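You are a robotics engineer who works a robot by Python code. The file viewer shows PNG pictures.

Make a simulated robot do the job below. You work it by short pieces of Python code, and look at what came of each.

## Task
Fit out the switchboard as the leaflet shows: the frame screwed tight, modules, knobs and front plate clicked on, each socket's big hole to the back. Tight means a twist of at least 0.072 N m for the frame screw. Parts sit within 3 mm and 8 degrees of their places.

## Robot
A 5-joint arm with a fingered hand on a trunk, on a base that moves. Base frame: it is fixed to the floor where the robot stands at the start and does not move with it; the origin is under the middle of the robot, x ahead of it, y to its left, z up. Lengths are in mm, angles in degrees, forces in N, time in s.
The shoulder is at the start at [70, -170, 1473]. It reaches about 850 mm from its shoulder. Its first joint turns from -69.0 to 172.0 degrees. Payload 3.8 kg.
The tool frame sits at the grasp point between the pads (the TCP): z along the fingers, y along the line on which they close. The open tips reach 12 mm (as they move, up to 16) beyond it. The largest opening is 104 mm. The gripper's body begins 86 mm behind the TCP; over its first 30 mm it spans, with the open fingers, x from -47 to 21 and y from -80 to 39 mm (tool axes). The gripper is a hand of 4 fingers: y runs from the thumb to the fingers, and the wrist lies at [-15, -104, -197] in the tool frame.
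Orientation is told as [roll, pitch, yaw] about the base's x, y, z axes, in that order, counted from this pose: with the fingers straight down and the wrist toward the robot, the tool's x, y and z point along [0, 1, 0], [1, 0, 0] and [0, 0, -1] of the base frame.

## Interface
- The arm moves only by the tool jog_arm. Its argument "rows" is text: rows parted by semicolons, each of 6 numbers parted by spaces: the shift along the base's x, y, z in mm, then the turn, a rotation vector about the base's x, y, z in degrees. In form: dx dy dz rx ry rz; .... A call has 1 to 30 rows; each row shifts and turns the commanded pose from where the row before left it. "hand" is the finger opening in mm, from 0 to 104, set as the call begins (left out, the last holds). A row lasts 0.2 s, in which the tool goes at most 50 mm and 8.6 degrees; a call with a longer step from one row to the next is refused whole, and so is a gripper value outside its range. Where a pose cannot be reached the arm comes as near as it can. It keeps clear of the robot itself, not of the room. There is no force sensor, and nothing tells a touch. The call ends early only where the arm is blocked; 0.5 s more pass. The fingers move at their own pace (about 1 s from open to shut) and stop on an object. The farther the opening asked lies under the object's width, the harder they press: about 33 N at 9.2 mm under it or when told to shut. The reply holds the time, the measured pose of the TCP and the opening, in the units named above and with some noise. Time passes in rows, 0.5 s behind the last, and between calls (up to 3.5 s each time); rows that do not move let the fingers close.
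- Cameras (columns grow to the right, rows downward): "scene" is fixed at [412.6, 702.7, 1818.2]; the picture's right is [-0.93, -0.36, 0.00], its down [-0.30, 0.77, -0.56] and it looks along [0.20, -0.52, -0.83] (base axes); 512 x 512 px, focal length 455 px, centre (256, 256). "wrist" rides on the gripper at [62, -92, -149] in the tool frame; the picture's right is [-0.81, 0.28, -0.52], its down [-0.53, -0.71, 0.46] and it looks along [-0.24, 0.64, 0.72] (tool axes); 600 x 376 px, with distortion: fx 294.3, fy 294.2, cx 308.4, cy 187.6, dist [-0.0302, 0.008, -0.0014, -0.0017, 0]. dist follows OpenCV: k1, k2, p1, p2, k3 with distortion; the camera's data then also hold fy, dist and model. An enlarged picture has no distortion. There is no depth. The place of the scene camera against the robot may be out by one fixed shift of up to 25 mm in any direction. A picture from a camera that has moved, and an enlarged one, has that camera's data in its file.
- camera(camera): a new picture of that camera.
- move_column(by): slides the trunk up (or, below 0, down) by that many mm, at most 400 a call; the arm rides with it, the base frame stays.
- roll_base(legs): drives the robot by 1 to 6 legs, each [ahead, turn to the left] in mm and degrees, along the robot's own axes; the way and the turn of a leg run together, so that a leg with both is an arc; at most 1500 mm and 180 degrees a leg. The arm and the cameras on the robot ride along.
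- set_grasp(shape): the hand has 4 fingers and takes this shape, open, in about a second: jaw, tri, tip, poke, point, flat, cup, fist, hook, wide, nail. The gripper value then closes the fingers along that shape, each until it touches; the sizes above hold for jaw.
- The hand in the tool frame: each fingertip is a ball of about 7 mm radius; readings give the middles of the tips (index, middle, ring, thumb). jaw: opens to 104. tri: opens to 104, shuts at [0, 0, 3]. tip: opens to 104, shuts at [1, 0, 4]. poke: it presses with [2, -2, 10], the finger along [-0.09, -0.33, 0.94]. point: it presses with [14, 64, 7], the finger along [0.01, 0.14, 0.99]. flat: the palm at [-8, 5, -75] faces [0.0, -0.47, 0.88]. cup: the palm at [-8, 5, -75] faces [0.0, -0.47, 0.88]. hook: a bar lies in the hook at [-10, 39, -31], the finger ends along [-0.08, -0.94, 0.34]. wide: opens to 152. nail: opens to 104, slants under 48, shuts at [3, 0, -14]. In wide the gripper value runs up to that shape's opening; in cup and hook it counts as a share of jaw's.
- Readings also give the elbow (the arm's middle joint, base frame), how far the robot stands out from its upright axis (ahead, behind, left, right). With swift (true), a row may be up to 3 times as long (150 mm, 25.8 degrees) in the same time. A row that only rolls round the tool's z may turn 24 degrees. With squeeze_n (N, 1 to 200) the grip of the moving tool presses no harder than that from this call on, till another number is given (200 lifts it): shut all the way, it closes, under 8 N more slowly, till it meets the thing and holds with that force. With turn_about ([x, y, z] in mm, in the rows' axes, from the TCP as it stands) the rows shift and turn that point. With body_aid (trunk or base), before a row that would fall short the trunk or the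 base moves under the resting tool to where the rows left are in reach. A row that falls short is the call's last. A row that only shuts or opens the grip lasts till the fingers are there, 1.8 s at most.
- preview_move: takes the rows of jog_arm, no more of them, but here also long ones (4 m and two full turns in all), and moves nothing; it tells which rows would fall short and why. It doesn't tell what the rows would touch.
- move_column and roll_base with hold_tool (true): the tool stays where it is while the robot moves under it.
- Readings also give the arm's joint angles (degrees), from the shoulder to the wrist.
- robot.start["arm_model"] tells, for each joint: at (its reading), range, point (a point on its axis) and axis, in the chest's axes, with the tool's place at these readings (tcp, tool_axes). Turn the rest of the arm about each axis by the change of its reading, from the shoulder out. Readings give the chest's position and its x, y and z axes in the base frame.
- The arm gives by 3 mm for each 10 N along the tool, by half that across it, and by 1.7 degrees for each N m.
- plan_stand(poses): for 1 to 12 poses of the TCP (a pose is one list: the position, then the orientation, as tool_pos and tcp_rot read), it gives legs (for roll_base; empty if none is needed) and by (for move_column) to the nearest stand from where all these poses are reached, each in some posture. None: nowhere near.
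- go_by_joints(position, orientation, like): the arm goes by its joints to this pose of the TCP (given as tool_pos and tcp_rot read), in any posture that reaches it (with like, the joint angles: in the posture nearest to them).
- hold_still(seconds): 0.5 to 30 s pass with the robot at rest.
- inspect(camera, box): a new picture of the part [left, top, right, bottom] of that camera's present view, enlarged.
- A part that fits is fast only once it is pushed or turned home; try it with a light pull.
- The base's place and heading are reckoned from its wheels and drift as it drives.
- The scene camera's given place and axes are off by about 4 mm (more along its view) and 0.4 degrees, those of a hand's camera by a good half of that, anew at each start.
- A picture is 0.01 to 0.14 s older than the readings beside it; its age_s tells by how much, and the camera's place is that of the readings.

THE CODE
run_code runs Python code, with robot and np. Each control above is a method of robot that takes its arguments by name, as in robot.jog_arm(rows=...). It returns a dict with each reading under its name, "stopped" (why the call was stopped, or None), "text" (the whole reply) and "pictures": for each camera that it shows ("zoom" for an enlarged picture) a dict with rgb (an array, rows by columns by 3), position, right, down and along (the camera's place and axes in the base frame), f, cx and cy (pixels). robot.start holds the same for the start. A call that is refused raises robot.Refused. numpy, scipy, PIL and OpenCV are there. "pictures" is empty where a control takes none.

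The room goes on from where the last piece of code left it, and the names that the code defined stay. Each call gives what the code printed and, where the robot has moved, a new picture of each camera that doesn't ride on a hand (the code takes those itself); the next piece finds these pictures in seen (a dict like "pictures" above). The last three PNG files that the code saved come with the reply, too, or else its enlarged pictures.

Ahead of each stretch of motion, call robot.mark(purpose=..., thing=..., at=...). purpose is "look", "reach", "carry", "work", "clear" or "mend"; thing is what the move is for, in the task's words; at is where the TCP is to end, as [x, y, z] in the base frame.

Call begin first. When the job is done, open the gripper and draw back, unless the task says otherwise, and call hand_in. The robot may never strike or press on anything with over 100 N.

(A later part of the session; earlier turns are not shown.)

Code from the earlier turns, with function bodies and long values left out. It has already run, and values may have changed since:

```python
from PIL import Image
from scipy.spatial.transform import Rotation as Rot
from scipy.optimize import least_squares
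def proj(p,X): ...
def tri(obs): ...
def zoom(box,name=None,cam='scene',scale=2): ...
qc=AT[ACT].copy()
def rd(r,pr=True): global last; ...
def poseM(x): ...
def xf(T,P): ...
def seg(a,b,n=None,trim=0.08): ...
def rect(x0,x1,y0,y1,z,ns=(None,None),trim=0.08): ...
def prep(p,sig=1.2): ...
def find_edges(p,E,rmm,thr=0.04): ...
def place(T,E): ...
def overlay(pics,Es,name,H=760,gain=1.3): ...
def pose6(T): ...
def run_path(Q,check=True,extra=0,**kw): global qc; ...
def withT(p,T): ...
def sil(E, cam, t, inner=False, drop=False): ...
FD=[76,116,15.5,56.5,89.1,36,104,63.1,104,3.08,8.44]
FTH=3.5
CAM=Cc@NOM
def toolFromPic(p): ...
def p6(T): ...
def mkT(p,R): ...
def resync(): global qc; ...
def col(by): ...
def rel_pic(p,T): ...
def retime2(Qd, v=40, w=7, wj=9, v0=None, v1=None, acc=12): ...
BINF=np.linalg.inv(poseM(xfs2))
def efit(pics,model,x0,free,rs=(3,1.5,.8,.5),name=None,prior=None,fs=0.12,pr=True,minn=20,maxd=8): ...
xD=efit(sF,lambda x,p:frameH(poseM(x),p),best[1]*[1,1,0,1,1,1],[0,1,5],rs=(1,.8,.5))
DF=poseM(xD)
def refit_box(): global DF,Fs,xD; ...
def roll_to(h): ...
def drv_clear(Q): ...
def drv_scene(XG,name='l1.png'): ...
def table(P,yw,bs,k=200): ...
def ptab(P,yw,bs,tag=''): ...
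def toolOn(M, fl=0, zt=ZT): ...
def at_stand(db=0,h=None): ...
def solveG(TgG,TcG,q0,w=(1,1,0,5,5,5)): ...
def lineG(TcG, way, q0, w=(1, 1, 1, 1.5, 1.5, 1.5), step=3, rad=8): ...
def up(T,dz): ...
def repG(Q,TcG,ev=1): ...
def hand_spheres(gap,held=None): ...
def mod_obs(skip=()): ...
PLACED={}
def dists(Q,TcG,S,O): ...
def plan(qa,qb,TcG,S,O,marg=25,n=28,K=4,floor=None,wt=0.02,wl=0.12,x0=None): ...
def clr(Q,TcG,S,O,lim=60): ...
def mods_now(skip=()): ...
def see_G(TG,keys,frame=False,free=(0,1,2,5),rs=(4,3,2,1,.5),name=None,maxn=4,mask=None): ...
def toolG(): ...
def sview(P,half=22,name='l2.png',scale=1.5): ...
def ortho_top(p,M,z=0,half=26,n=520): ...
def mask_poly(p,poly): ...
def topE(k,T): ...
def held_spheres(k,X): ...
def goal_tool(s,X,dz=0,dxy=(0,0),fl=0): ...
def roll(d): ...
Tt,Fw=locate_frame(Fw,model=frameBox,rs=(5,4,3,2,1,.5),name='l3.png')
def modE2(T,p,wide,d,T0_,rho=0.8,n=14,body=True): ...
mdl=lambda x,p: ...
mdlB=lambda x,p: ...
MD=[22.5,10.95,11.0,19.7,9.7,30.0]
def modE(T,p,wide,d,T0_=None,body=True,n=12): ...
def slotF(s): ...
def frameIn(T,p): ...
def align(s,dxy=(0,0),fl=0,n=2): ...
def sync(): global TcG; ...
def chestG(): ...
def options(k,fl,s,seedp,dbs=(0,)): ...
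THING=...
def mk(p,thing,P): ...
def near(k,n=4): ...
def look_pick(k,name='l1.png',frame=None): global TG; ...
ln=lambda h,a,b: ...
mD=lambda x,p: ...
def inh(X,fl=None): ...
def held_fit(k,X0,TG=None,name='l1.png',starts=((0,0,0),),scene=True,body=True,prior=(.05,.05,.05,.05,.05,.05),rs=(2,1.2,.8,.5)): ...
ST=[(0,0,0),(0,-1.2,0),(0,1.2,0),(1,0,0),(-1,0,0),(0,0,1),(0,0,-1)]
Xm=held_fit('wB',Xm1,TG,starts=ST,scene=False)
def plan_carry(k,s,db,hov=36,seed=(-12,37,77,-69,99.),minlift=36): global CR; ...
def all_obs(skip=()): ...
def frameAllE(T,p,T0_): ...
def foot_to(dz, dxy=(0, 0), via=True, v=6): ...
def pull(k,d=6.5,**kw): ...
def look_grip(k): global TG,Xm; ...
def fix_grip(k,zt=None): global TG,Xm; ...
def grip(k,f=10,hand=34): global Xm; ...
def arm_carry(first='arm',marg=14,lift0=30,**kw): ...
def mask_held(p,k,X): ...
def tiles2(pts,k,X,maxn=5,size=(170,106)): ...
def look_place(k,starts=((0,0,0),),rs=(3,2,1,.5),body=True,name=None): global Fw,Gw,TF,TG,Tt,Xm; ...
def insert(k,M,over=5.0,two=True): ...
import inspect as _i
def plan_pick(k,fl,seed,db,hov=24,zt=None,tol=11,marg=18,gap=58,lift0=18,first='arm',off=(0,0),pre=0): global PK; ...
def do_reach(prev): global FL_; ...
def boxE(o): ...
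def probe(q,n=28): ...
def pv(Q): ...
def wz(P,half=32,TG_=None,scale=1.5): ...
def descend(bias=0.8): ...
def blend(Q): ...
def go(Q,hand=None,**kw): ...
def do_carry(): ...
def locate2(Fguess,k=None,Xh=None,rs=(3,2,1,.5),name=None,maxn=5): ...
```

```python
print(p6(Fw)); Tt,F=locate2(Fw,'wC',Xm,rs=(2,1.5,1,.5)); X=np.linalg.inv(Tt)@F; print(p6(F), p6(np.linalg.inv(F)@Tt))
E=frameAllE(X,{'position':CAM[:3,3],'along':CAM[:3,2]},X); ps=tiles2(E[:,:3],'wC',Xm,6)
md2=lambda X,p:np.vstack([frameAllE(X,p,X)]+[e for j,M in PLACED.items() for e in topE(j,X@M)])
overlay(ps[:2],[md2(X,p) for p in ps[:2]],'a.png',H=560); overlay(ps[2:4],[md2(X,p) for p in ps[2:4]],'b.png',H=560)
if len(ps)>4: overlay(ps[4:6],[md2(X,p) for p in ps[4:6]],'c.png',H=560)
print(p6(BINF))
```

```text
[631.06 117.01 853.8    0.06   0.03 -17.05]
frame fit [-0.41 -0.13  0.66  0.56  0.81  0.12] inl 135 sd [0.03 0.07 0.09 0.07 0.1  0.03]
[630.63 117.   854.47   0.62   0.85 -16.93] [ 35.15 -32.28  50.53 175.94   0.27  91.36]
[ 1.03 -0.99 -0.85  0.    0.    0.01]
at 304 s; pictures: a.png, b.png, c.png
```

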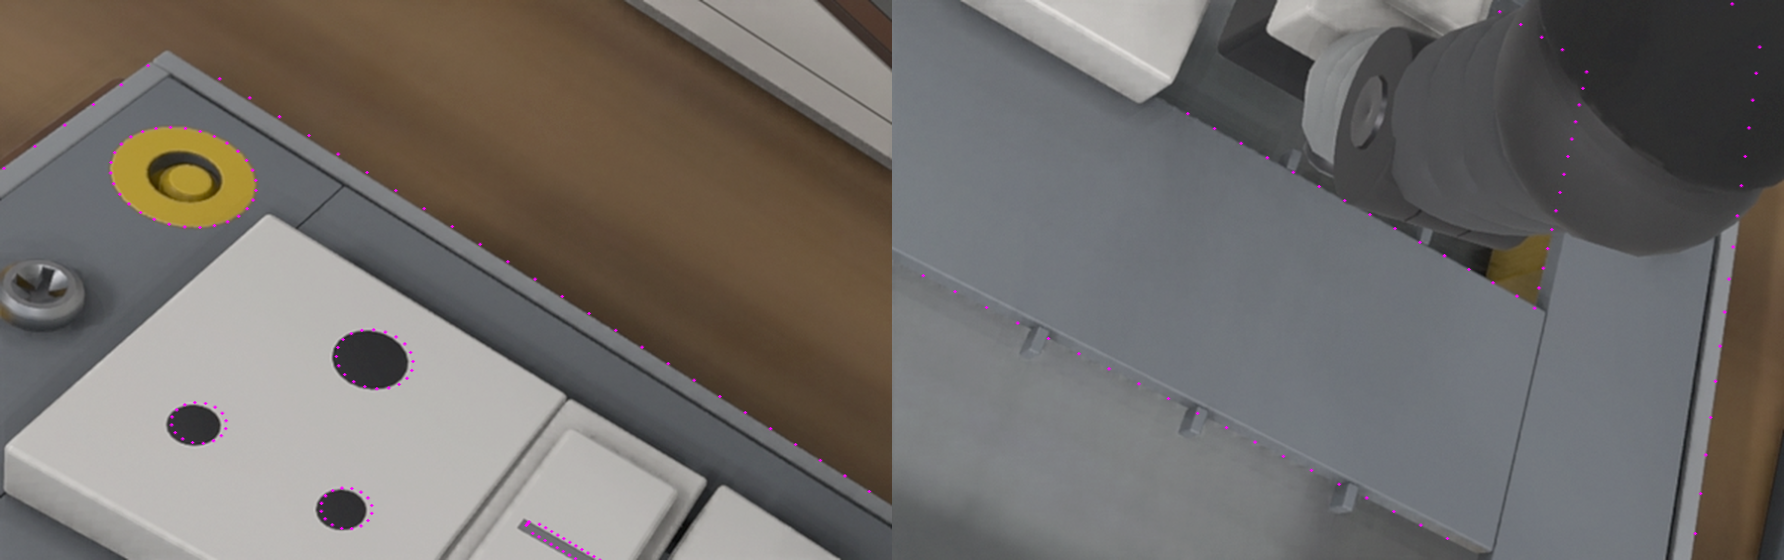

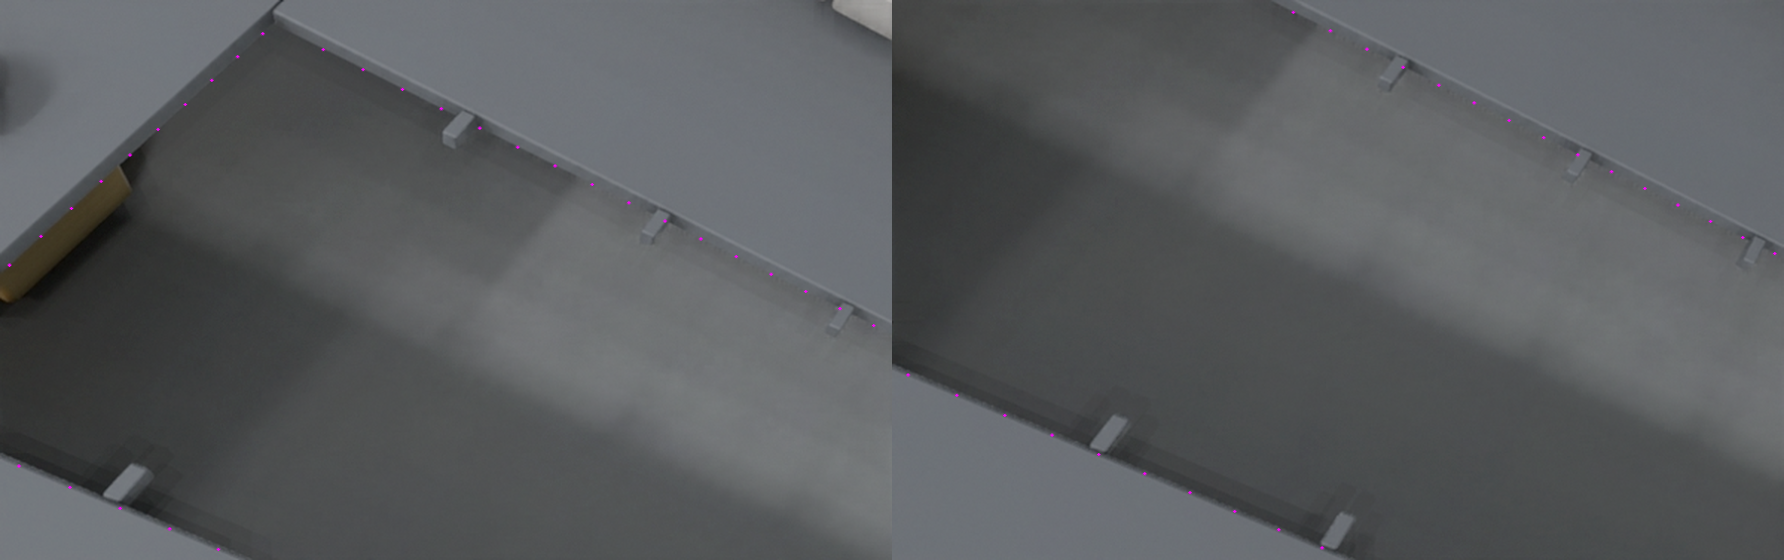

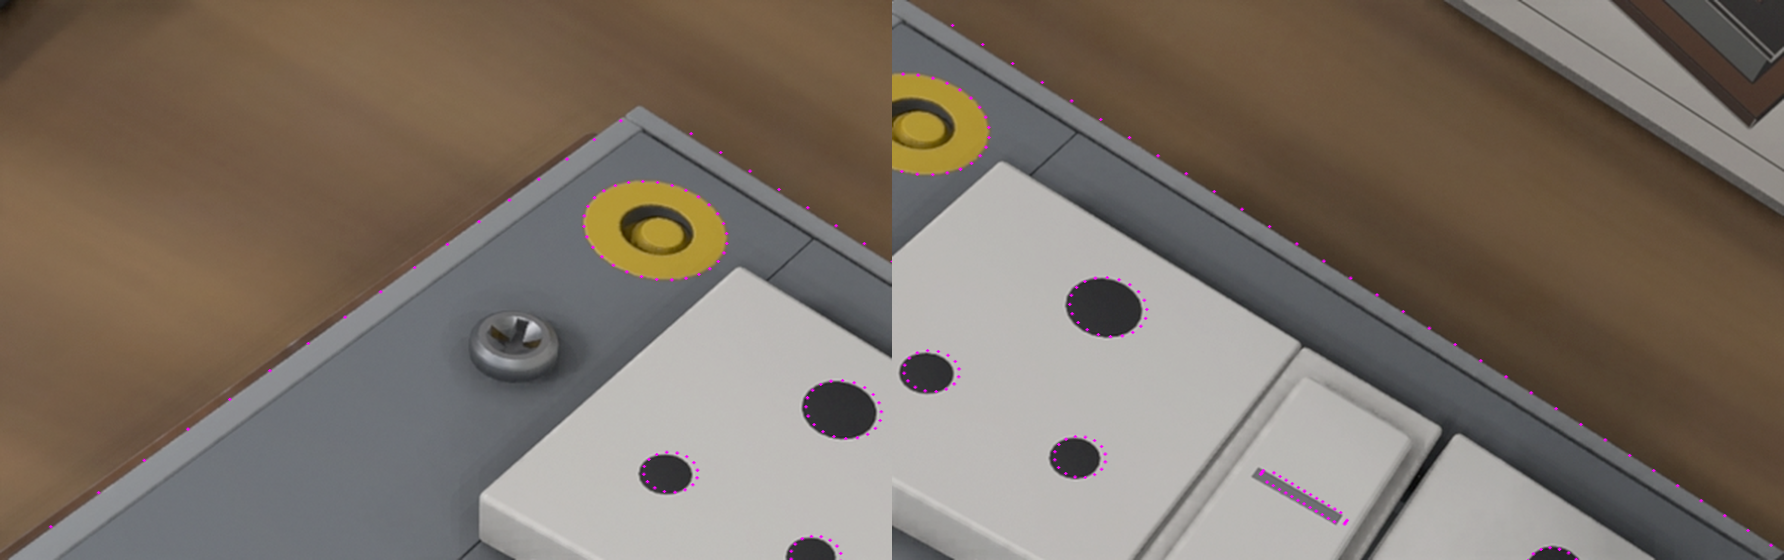

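```python
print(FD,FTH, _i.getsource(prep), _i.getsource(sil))
find_edges.__defaults__=(0.02,)
Tts=[toolFromPic(robot.camera(camera='wrist')['pictures']['wrist']) for _ in range(12)]; print(np.std([pose6(T) for T in Tts],0))
Tm=mkT(np.mean([T[:3,3] for T in Tts],0),Rot.from_matrix([T[:3,:3] for T in Tts]).mean().as_matrix())
F0=poseM(np.r_[p6(F)[:3],0,0,p6(F)[5]]); X0=np.linalg.inv(Tm)@F0
# keep the back window's centre where it is
X0[:3,3]+=xf(X,[36,20,0])-xf(X0,[36,20,0])
def mF(x,p):
    T=X0@poseM(x[:6]); E=frameAllE(T,p,X0); n=len(frameIn(T,p)); Eb=E[n:]; Eb[:,:3]+=T[:3,:3]@x[6:9]; return np.vstack([E[:n],Eb])
for free,pr_ in(([0,1,2,5,6,7],None),([0,1,2,3,4,5,6,7],lambda y:y[3:5]*.3)):
    x=efit(ps,mF,np.zeros(9),free,rs=(2,1.5,1,.6,.4),prior=pr_); print(p6(np.linalg.inv(X0@poseM(x[:6]))))
overlay(ps[:2],[mF(x,p) for p in ps[:2]],'a.png',H=560); overlay(ps[2:4],[mF(x,p) for p in ps[2:4]],'b.png',H=560)
```

```text
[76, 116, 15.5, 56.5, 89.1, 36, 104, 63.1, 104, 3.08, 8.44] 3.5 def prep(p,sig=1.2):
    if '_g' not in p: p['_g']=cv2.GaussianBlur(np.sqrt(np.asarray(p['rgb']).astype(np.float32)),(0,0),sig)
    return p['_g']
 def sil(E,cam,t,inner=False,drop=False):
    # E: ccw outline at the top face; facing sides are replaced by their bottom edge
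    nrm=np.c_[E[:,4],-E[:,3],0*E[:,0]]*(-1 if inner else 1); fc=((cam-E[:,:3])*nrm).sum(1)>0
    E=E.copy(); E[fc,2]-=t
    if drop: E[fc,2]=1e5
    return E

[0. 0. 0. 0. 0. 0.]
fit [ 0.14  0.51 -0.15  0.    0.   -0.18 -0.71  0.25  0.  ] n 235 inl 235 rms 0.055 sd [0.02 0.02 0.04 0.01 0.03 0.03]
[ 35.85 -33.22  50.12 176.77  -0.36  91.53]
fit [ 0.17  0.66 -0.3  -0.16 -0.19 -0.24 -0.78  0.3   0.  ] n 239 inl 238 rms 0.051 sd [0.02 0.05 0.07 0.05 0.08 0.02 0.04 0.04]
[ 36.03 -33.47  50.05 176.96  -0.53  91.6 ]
at 304 s; pictures: a.png, b.png
```

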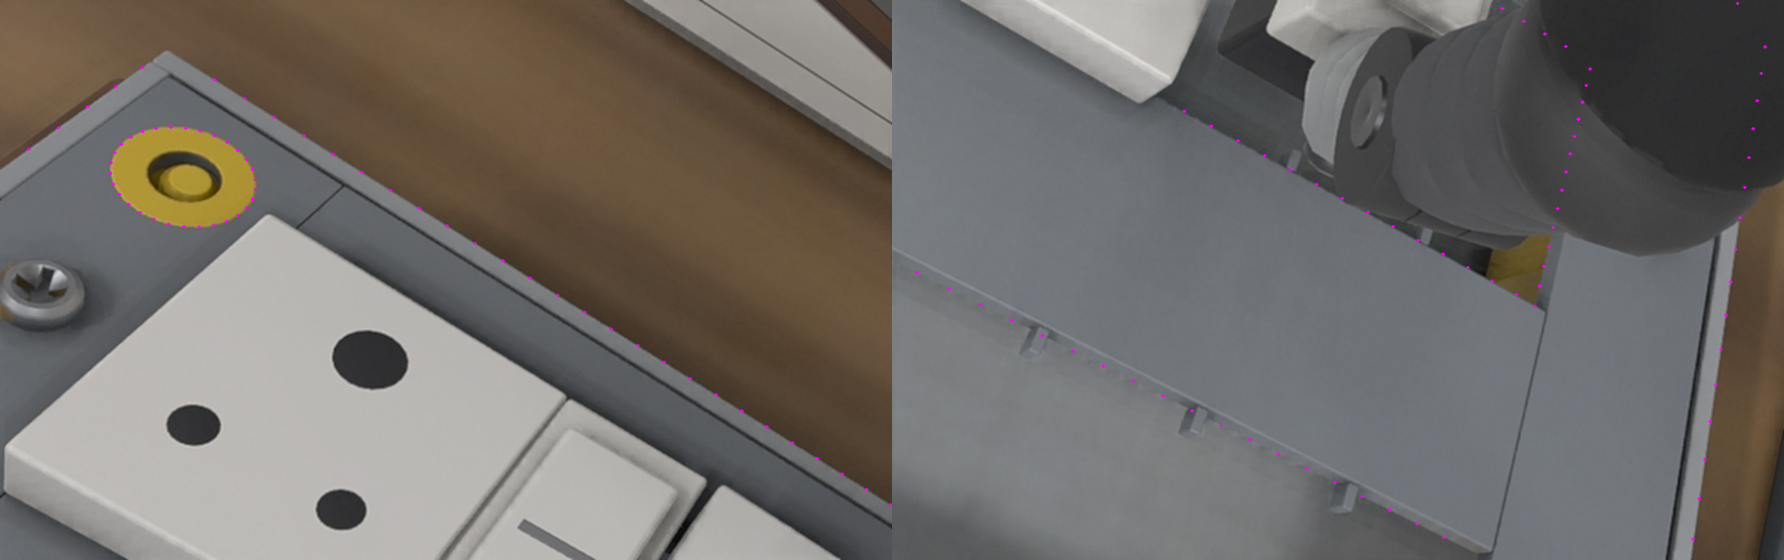

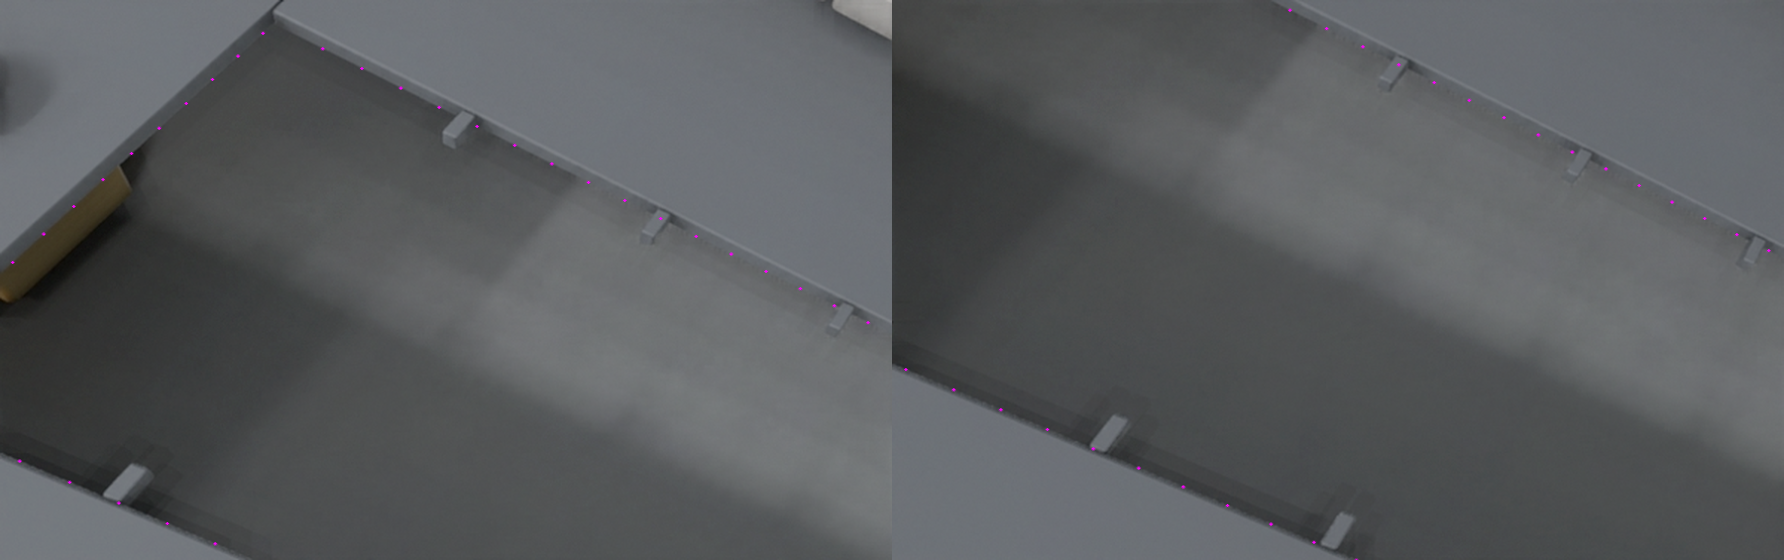

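```python
BINF=mkT(np.array([-.75,.28,0]),np.eye(3))@BINF; frameAllE.c.clear(); print(xD); refit_box(); 
Fw=Tm@X0@poseM(x[:6]); Fw=poseM(np.r_[p6(Fw)[:3],0,0,p6(Fw)[5]])
M=look_place('wC',starts=ST,rs=(2,1.5,1,.5),name='a.png')
```

```text
[-7.36 -4.88  0.    0.    0.   -3.04]
fit [-6.78 -4.91  0.    0.    0.   -3.1 ] n 274 inl 265 rms 0.135 sd [0.01 0.03 0.01]
frame fit [-0.01 -0.05  0.06 -0.09 -0.1   0.02] inl 195 sd [0.02 0.05 0.06 0.04 0.06 0.02]
n 196 sd [0.06 0.05 0.11 0.14 0.14 0.11]
in hand [ 0.89  0.21 -1.32 -1.12 -0.31 -0.67] 
module [ 34.44 -33.61  48.69   1.62  -2.82   0.89] foot [ 35.9  -32.74  18.73] slot [ 36.   -33.75]
at 304 s; pictures: a.png, l1.png
```

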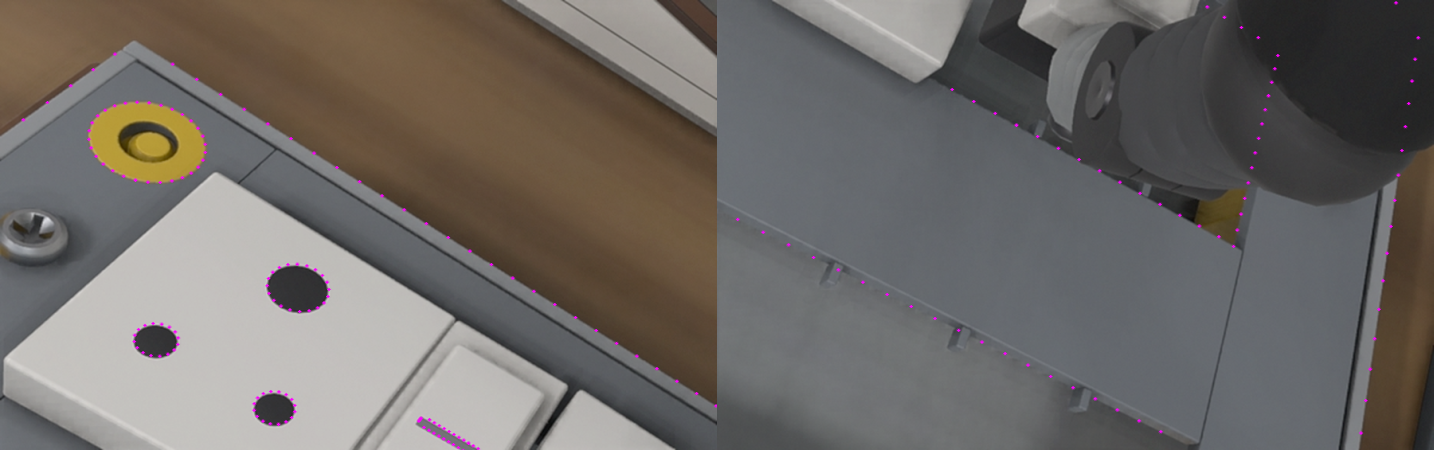

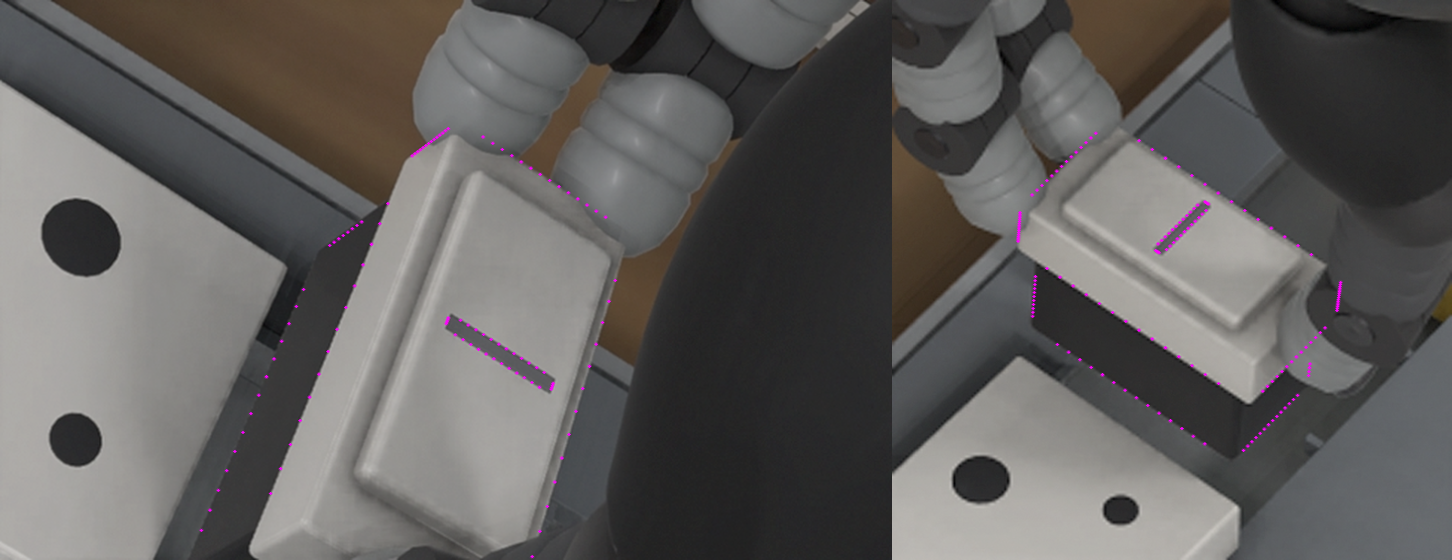

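```python
foot_to(22,(0,-.2)); M=look_place('wC',starts=ST,rs=(2,1.5,1,.5))
```

```text
end module [ 35.33 -33.79  32.99  -0.3   -1.28  -0.03]
t 305.6 tcp [658.1, 73.4, 888.7] [-1.6, -1.6, -16.6] gap 39.0 q [ -0.4  38.6  83.2 -85.3  90.9] base [42.5, -161.5, 75.2] chest [46.9, -159.3, 1399.8]  
   cmd [657.3   74.52 889.07  -1.46  -1.71 -16.53] dq [ 0.11 -0.07 -0.17 -0.05  0.07]
frame fit [ 1.35 -0.98 -0.22 -0.    0.01 -0.02] inl 174 sd [0.02 0.05 0.06 0.04 0.06 0.02]
n 195 sd [0.07 0.07 0.12 0.11 0.17 0.11]
in hand [ 0.94  0.07 -1.15 -0.2  -0.71 -0.92] 
module [ 35.34 -33.71  32.87  -1.29  -0.86  -0.47] foot [ 35.79 -34.39   2.88] slot [ 36.   -33.75]
at 306 s; pictures: scene, l1.png
```

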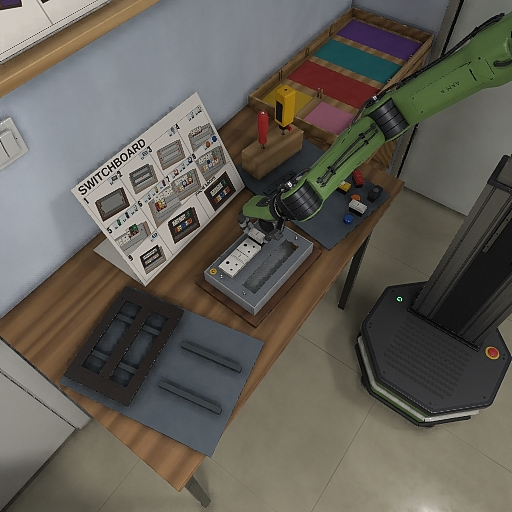

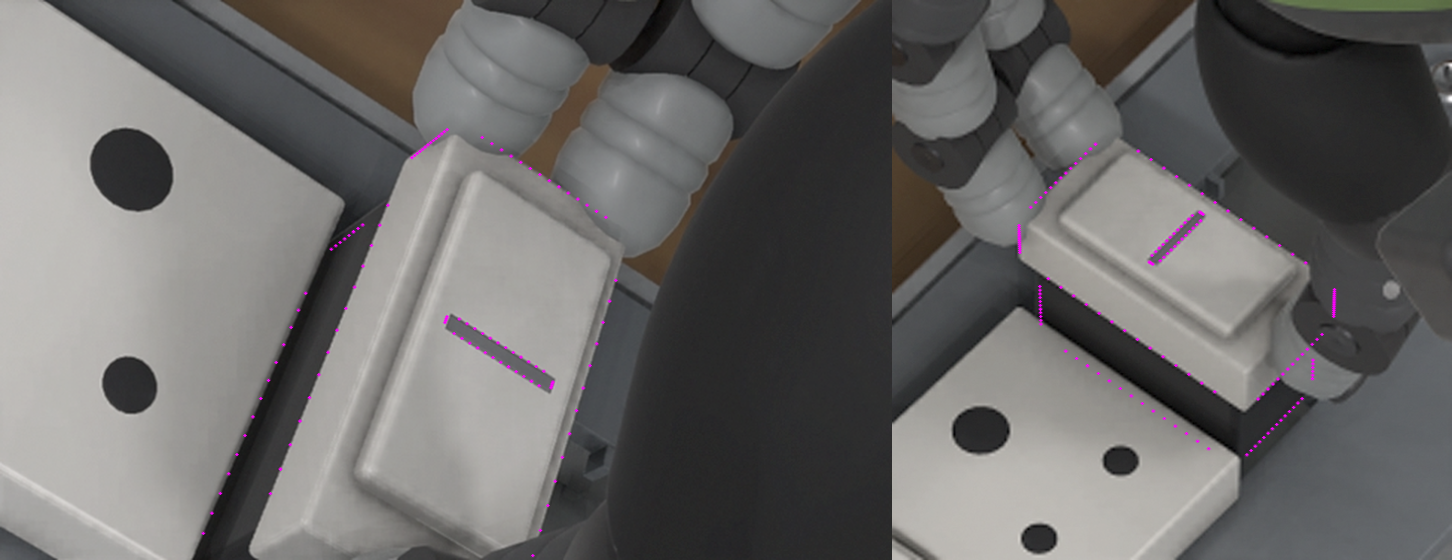

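```python
M=insert('wC',M,over=5)
```

```text
t 306.4 tcp [657.1, 74.1, 879.0] [-1.5, -1.7, -16.8] gap 39.6 q [ -0.3  38.6  83.1 -85.3  90.8] base [42.5, -161.5, 75.2] chest [46.6, -160.4, 1391.4]  
frame fit [-0.34 -0.72  0.9   0.03 -0.16 -0.  ] inl 161 sd [0.03 0.06 0.06 0.04 0.06 0.02]
n 167 sd [0.06 0.05 0.11 0.18 0.15 0.1 ]
in hand [ 1.06  0.04 -0.61 -0.5  -0.72 -0.81] 
module [ 35.32 -33.27  23.79  -0.95  -0.88  -0.33] foot [ 35.78 -33.77  -6.2 ] slot [ 36.   -33.75]
t 307.4 tcp [656.0, 74.7, 864.7] [-1.4, -1.6, -17.0] gap 38.4 q [  0.1  38.5  83.2 -85.8  90.8] base [42.5, -161.6, 75.1] chest [43.8, -161.6, 1374.2]  
[[8.2, 25.9, 4.5], [-9.1, 25.8, 2.9], [-25.3, -3.5, -65.8], [0.2, -23.5, 2.6]]
frame fit [ 1.06  2.25 -0.62  0.13  0.26  0.36] inl 100 sd [0.04 0.12 0.1  0.08 0.11 0.05]
n 120 sd [0.12 0.1  0.21 0.32 0.19 0.22]
in hand [ 7.85  4.41  0.79  2.74 -0.53 -3.58] 
module [ 25.22 -37.67  11.26  -3.85  -1.29  -3.72] foot [ 25.76 -39.73 -18.66] slot [ 36.   -33.75]
TCP z 10.6
at 309 s; pictures: scene, l1.png
```

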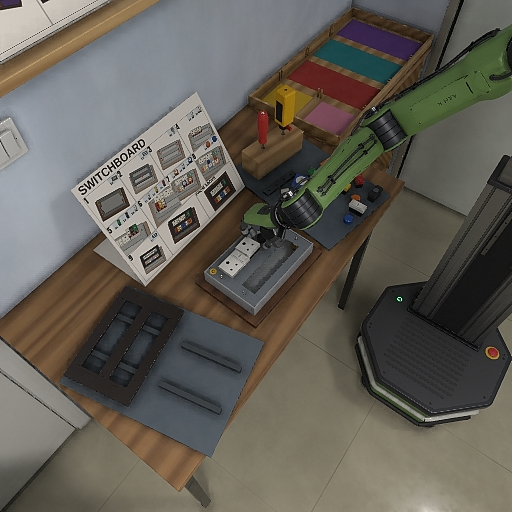

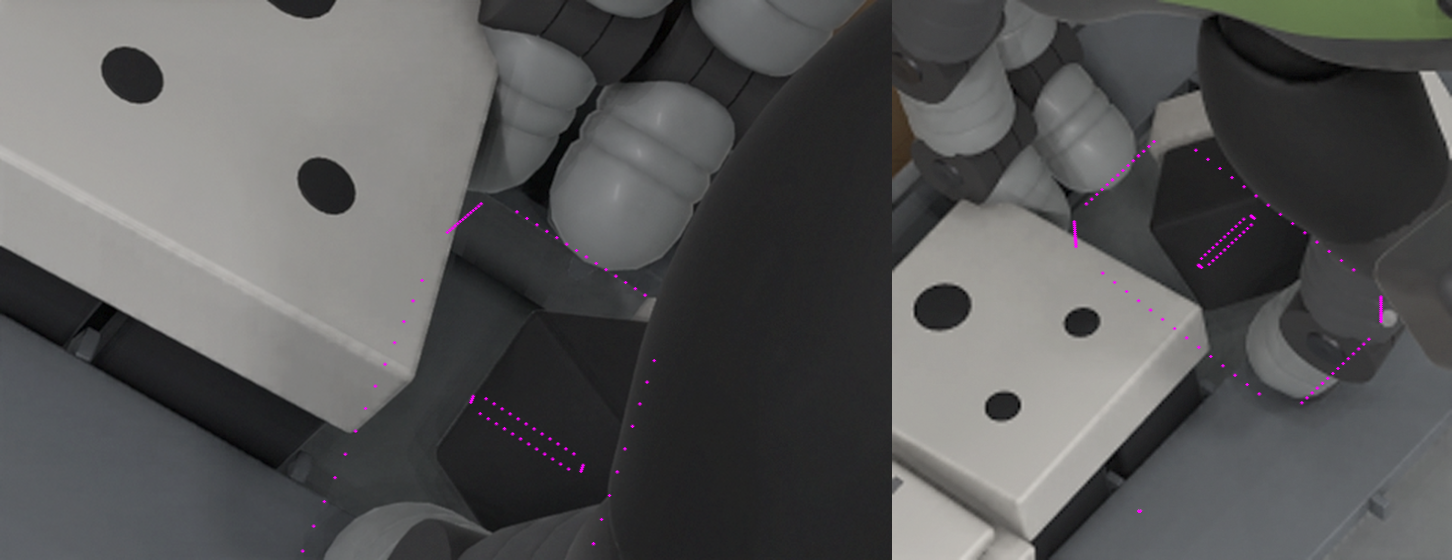

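```python
w=robot.camera(camera='wrist')['pictures']['wrist']; Image.fromarray(w['rgb']).resize((1500,940),Image.LANCZOS).save('b.png')
p=sview(xf(DF,[36,-10,10]),half=42,name='a.png',scale=2); print(p['rgb'].shape); z=zoom([180,150,420,330],'c.png','wrist',1.2); print(last['text'])
```

```text
(1024, 1024, 3)
clock: 307.4
tool_pos: [656.0, 74.7, 864.7]
tcp_rot: [-1.4, -1.6, -17.0]
finger_gap: 38.4
shape: tri
fingertips: [[8.2, 25.9, 4.5], [-9.1, 25.8, 2.9], [-25.3, -3.5, -65.8], [0.2, -23.5, 2.6]]
joint angles: [0.1, 38.5, 0.0, 83.2, 0.0, -85.8, 90.8]
elbow: [436.7, -161.2, 1104.9]
trunk travel left (down, up): [-823.0, 117.0]
robot x, y, heading: [42.5, -161.6, 75.1]
stands out: [469.0, 272.0, 309.0, 591.0]
chest position: [43.8, -161.6, 1374.2]
chest axes: [[0.2554, 0.9668, 0.0027], [-0.9668, 0.2554, -0.0016], [-0.0022, -0.0022, 1.0]]
at 309 s; pictures: b.png, a.png, c.png
```

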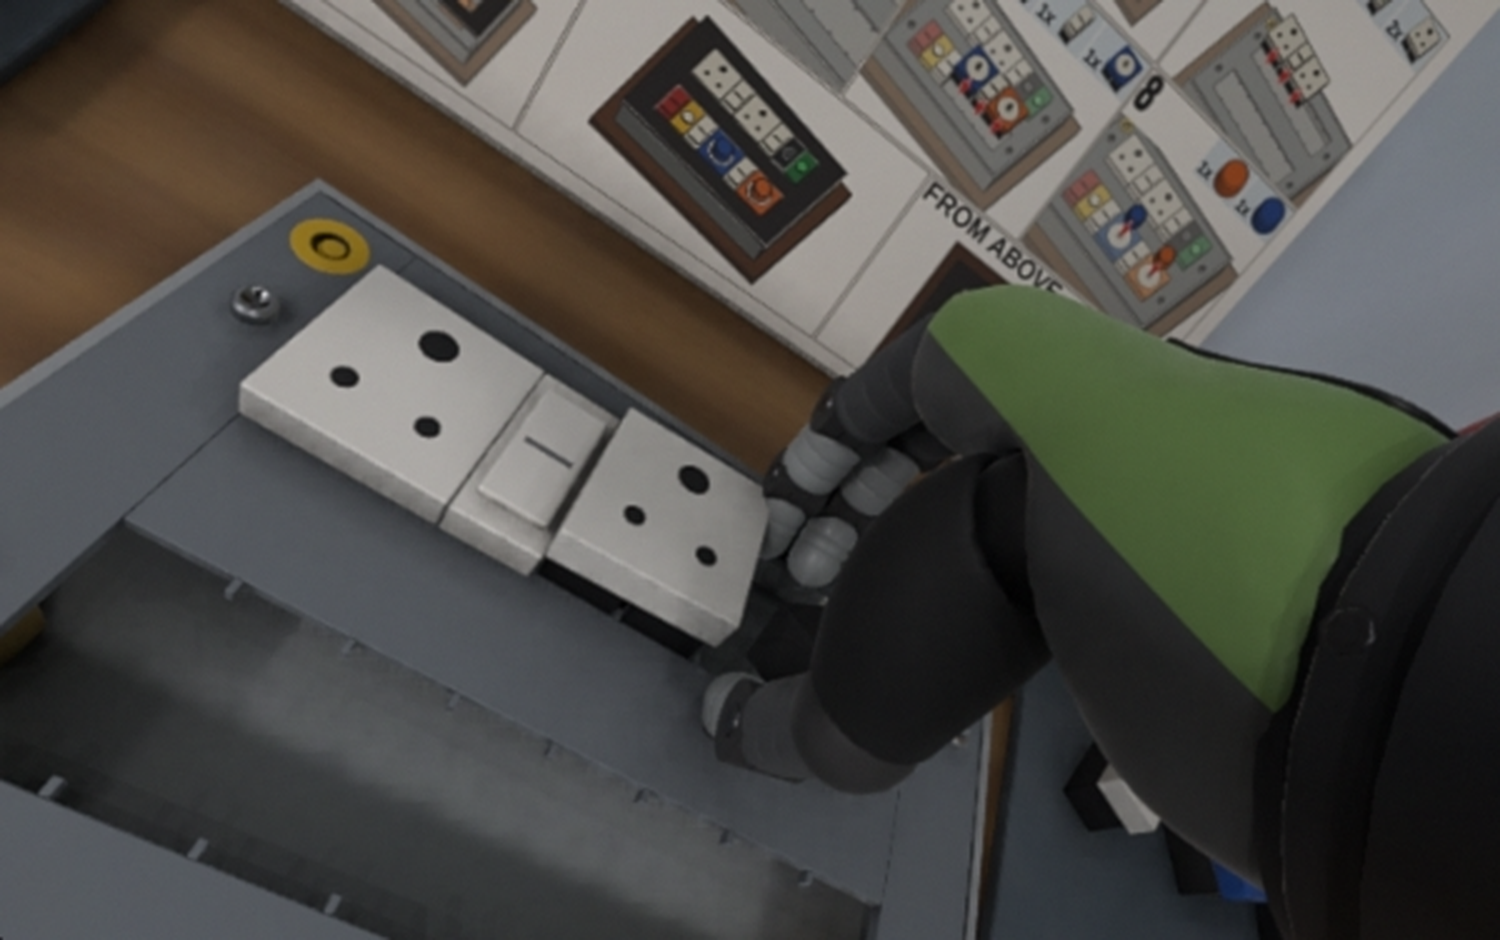

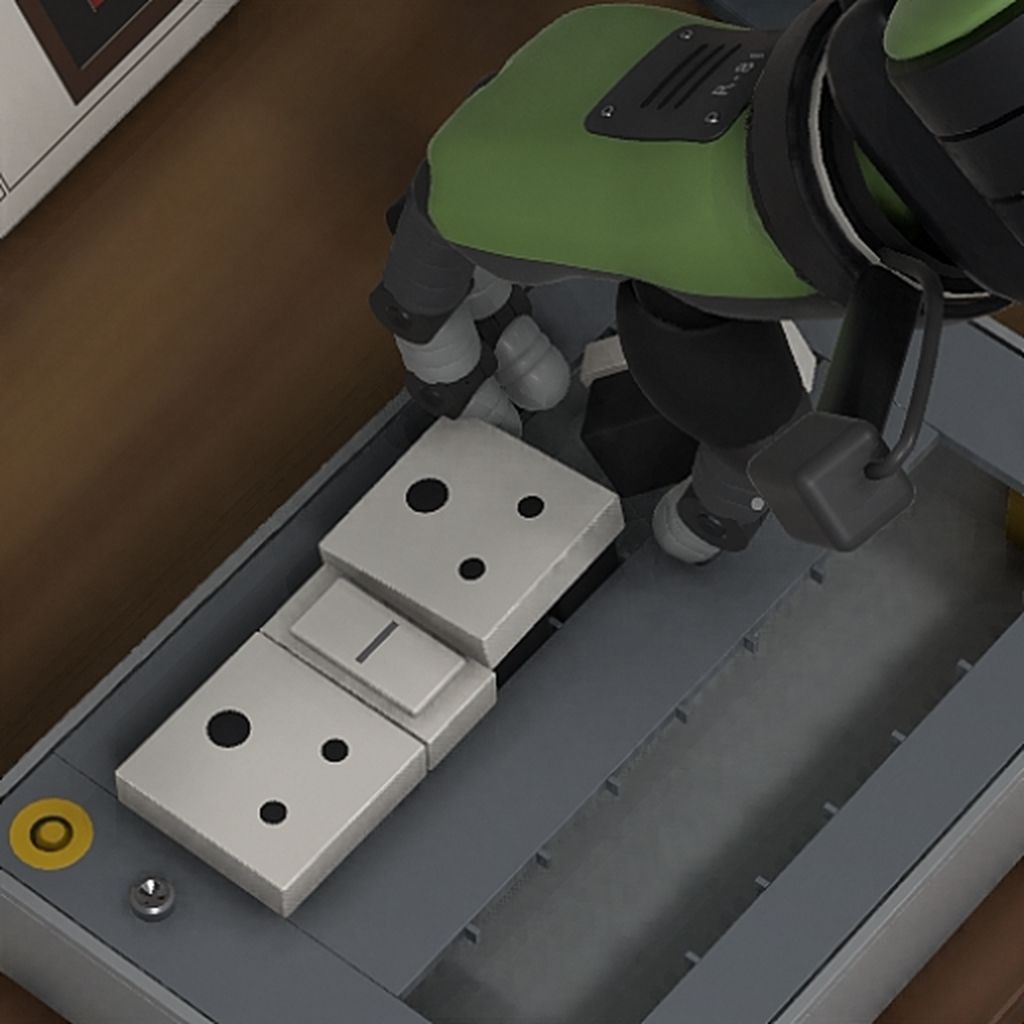

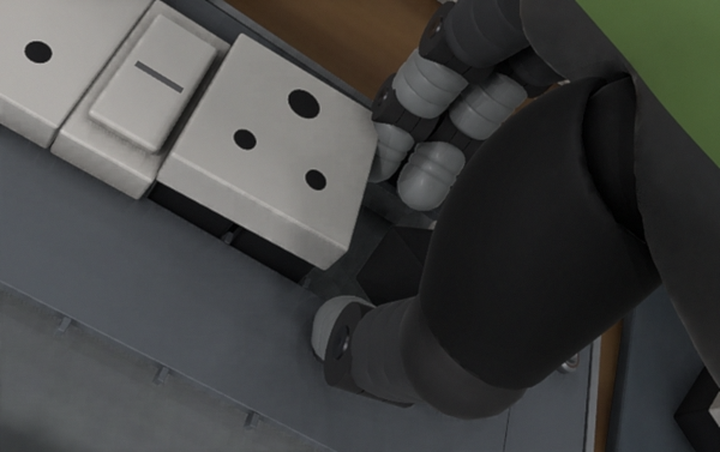

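```python
p1=sview(xf(DF,[36,-50,8]),half=18,name=None,scale=2); 
def gam(im,g=1.8): return (255*(np.asarray(im)/255.)**(1/g)).astype(np.uint8)
Image.fromarray(gam(p1['rgb'])).save('a.png'); z=zoom([255,195,375,300],None,'wrist',1.5); Image.fromarray(gam(z['rgb'])).save('b.png'); print(p1['rgb'].shape,z['rgb'].shape)
refit_box(); print(xD)
```

```text
(1024, 1024, 3) (565, 900, 3)
fit [-6.86 -5.03  0.    0.    0.   -3.08] n 226 inl 211 rms 0.131 sd [0.01 0.05 0.02]
[-6.86 -5.03  0.    0.    0.   -3.08]
at 309 s; pictures: a.png, b.png
```

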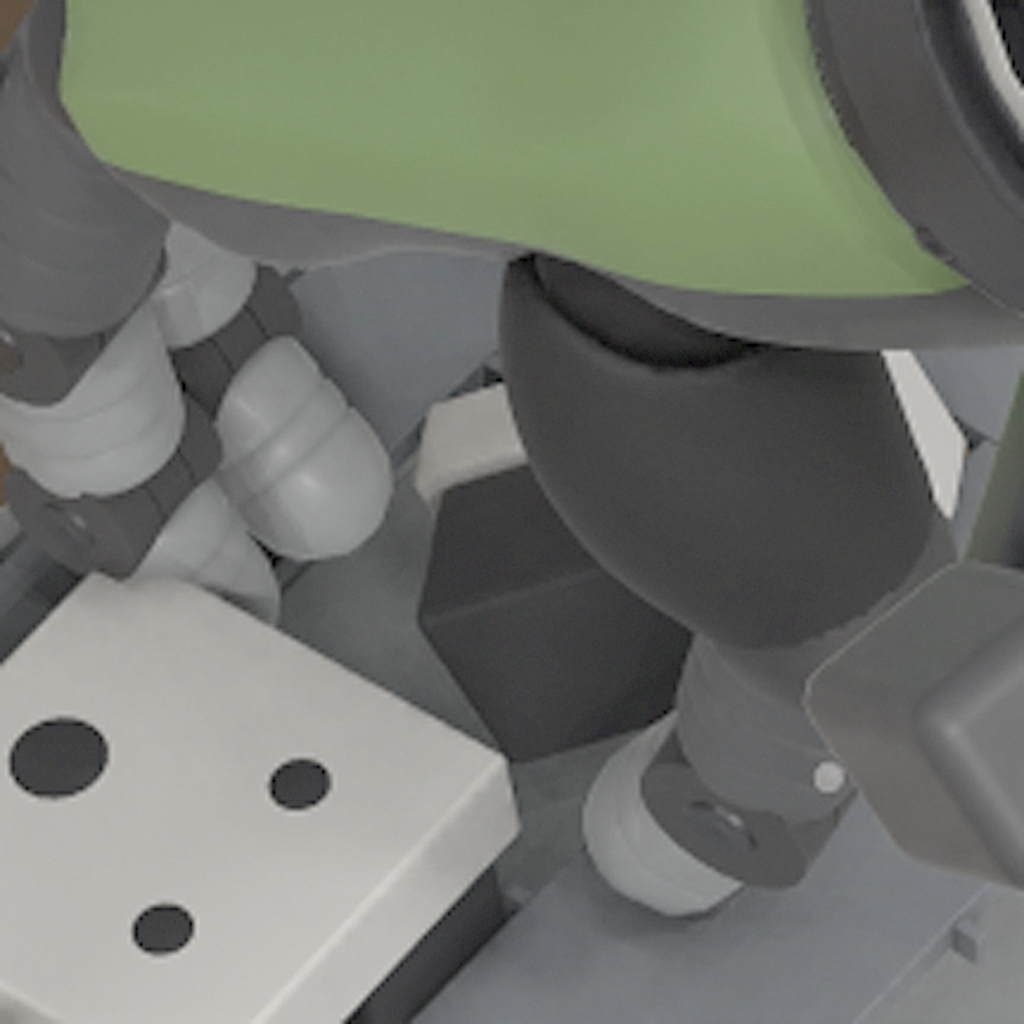

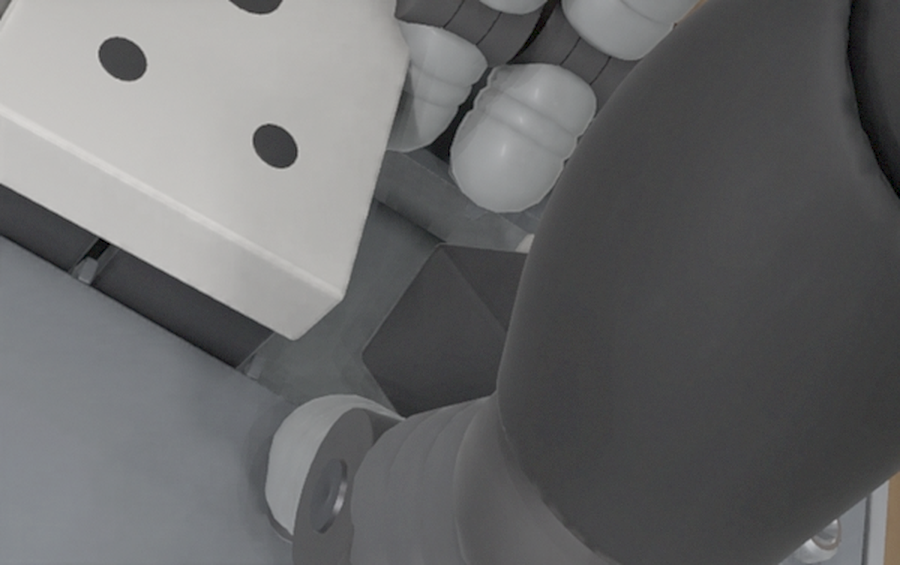

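```python
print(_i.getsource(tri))
sAslot=PLACED.pop('sA'); frameAllE.c.clear()
Tt,F=locate2(Fw,'wC',Xm,rs=(5,4,3,2,1,.5),name='c.png'); TF=np.linalg.inv(F)@Tt; TG=DF@TF; print('TF',pose6(TF))
zF=withT(z,TF@CAM); pF=rel_pic(p1,DF)
for a,b in(((417,612),(443,243)),((513,765),(362,355))): print(tri([pF,zF],[a,b]))
```

```text
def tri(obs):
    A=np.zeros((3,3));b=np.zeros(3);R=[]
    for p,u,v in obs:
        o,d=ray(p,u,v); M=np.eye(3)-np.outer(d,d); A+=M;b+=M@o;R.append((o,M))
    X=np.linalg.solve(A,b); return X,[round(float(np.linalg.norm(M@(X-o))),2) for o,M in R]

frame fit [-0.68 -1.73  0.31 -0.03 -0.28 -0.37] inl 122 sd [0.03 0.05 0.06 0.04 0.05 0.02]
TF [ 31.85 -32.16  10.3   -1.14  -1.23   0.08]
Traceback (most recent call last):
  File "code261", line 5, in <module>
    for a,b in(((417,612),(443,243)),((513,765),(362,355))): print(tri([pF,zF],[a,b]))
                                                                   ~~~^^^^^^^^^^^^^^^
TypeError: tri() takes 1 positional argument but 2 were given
at 309 s; pictures: c.png
```

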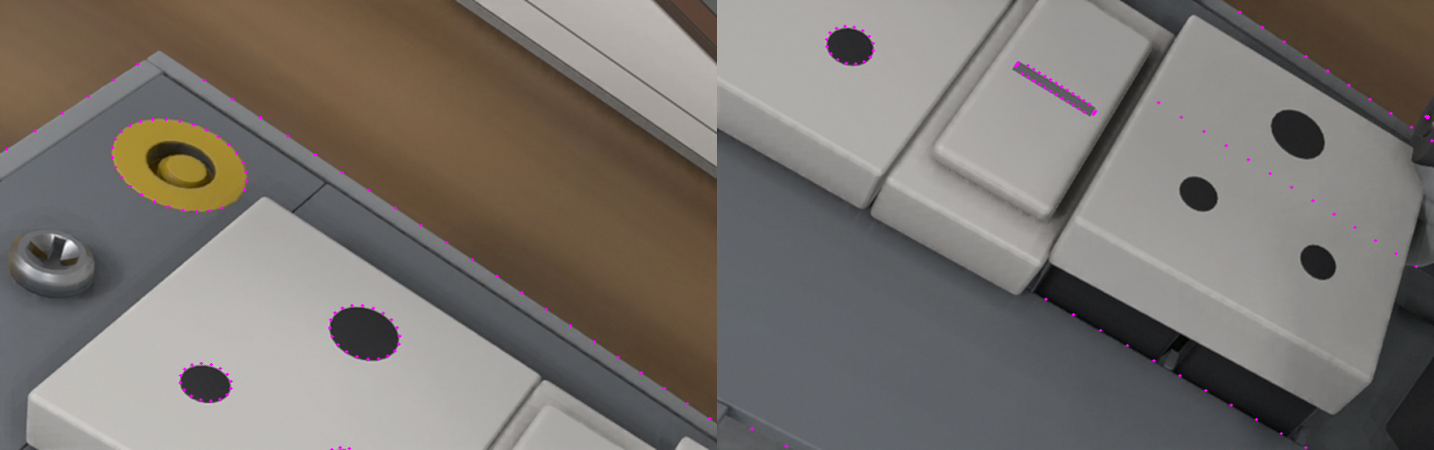

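```python
for a,b in(((417,612),(443,243)),((513,765),(362,355))): print(tri([(pF,*a),(zF,*b)]))
print([tri([(pF,*a),(zF,*b)]) for a,b in(((300,783),(275,146)),((163,928),(123,58)))])
pS=rel_pic(sview(xf(DF,[36,0,15]),half=18,name=None,scale=1.5),DF); zS=withT(zoom([205,150,325,270],None,'wrist',1.5),TF@CAM)
M0=poseM([36,0,19,0,0,0]); mS=lambda x,p:np.vstack([modE(M0@poseM(x),p,True,MD,T0_=M0,body=False)]+topE('sA',M0@poseM(x)))
x=efit([pS,zS],mS,np.zeros(6),range(6),rs=(4,3,2,1,.5),name='a.png'); MsA=M0@poseM(x); print('sA',p6(MsA))
```

```text
(array([ 40.03, -37.13,   7.05]), [0.2, 0.2])
(array([ 29.88, -38.36,  -8.82]), [0.28, 0.28])
[(array([29.97, -8.31, 20.53]), [0.05, 0.05]), (array([29.9 , 10.69, 19.57]), [0.11, 0.11])]
fit [ 2.85  1.21 -0.33 -2.92  7.53  0.17] n 202 inl 202 rms 0.086 sd [0.05 0.04 0.08 0.17 0.11 0.09]
sA [38.85  1.21 18.67 -2.92  7.53  0.17]
at 309 s; pictures: a.png
```

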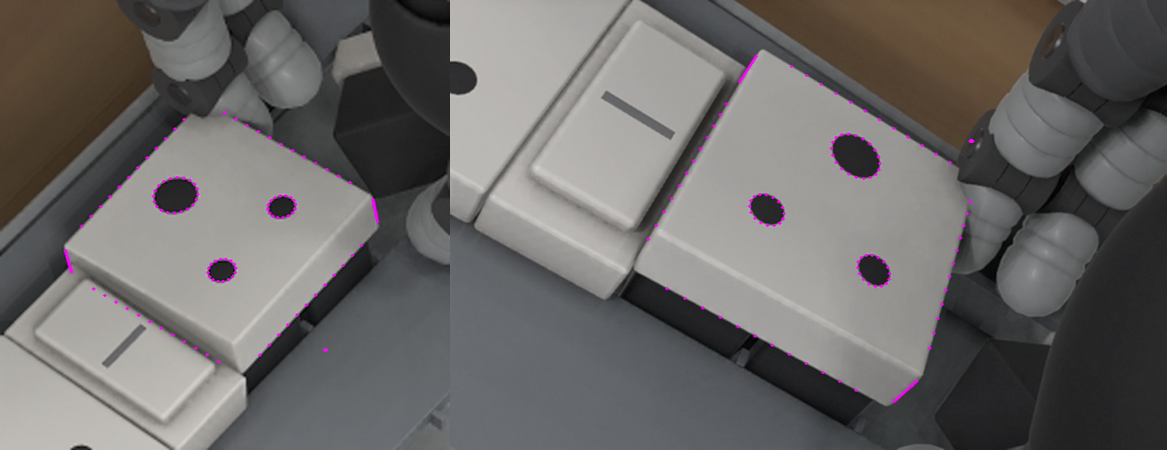

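```python
def wire(T,n=10):
    E=[]
    for c,h in(([0,0,-5.5],[22.5,10.95,5.5]),([0,0,-20.5],[19.7,9.7,9.5]),([0,0,1.5],[17,8.3,1.5])):
        E+= [rect(-h[0],h[0],-h[1],h[1],c[2]+s*h[2],(n*2,n),0.) for s in(1,-1)]+[seg((a*h[0],b*h[1],c[2]-h[2]),(a*h[0],b*h[1],c[2]+h[2]),n,0.) for a in(1,-1) for b in(1,-1)]
    return place(T,np.vstack(E))
def dline(p,T,a,b,uv):
    u=proj(p,xf(T,np.array([a,b],float))); d=(u[1]-u[0])/np.linalg.norm(u[1]-u[0]); return [d[0]*(uv[1]-u[0][1])-d[1]*(uv[0]-u[0][0])]
res=[]
for sy in(1,-1):
    A_=[19.5,sy*9.5,-29.8]; B_=[19.5,-sy*9.5,-29.8]
    def f(x):
        T=mkT(x[:3],Rot.from_rotvec(x[3:]).as_matrix())
        return np.r_[proj(pF,xf(T,A_))-[417,612],proj(pF,xf(T,B_))-[513,765],proj(zF,xf(T,A_))-[443,243],proj(zF,xf(T,B_))-[362,355],
            dline(pF,T,A_,[19.5,sy*9.5,-11],(440,492)),dline(zF,T,A_,[19.5,sy*9.5,-11],(527,252)),dline(zF,T,A_,[-19.5,sy*9.5,-29.8],(505,330)),dline(pF,T,A_,[-19.5,sy*9.5,-29.8],(600,567)),dline(zF,T,B_,[-19.5,-sy*9.5,-29.8],(404,418)),dline(pF,T,B_,[-19.5,-sy*9.5,-29.8],(620,735))]
    for s in range(30):
        r=least_squares(f,np.r_[35,-65,5,Rot.random(random_state=s).as_rotvec()]); res.append((r.cost,sy,mkT(r.x[:3],Rot.from_rotvec(r.x[3:]).as_matrix())))
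res.sort(key=lambda r:r[0]); seen_=[]
for c,sy,T in res:
    if not any(abs(c-s)<1e-2 for s in seen_) and len(seen_)<4: seen_.append(c); print(round(c,1),sy,p6(T),T[:3,:3].round(2).T.tolist())
MC=res[0][2]; overlay([pF,zF],[wire(MC)]*2,'a.png',H=700,gain=1.8)
```

```text
50.0 -1 [  63.53  -51.67  -15.33 -103.19  -27.25 -142.56] [[-0.71, -0.54, 0.46], [-0.49, -0.09, -0.87], [0.51, -0.84, -0.2]]
457.4 1 [ 31.96 -48.65 -35.39 179.08 -15.03  68.77] [[0.35, 0.9, 0.26], [0.93, -0.37, 0.02], [0.11, 0.24, -0.97]]
at 309 s; pictures: a.png
```

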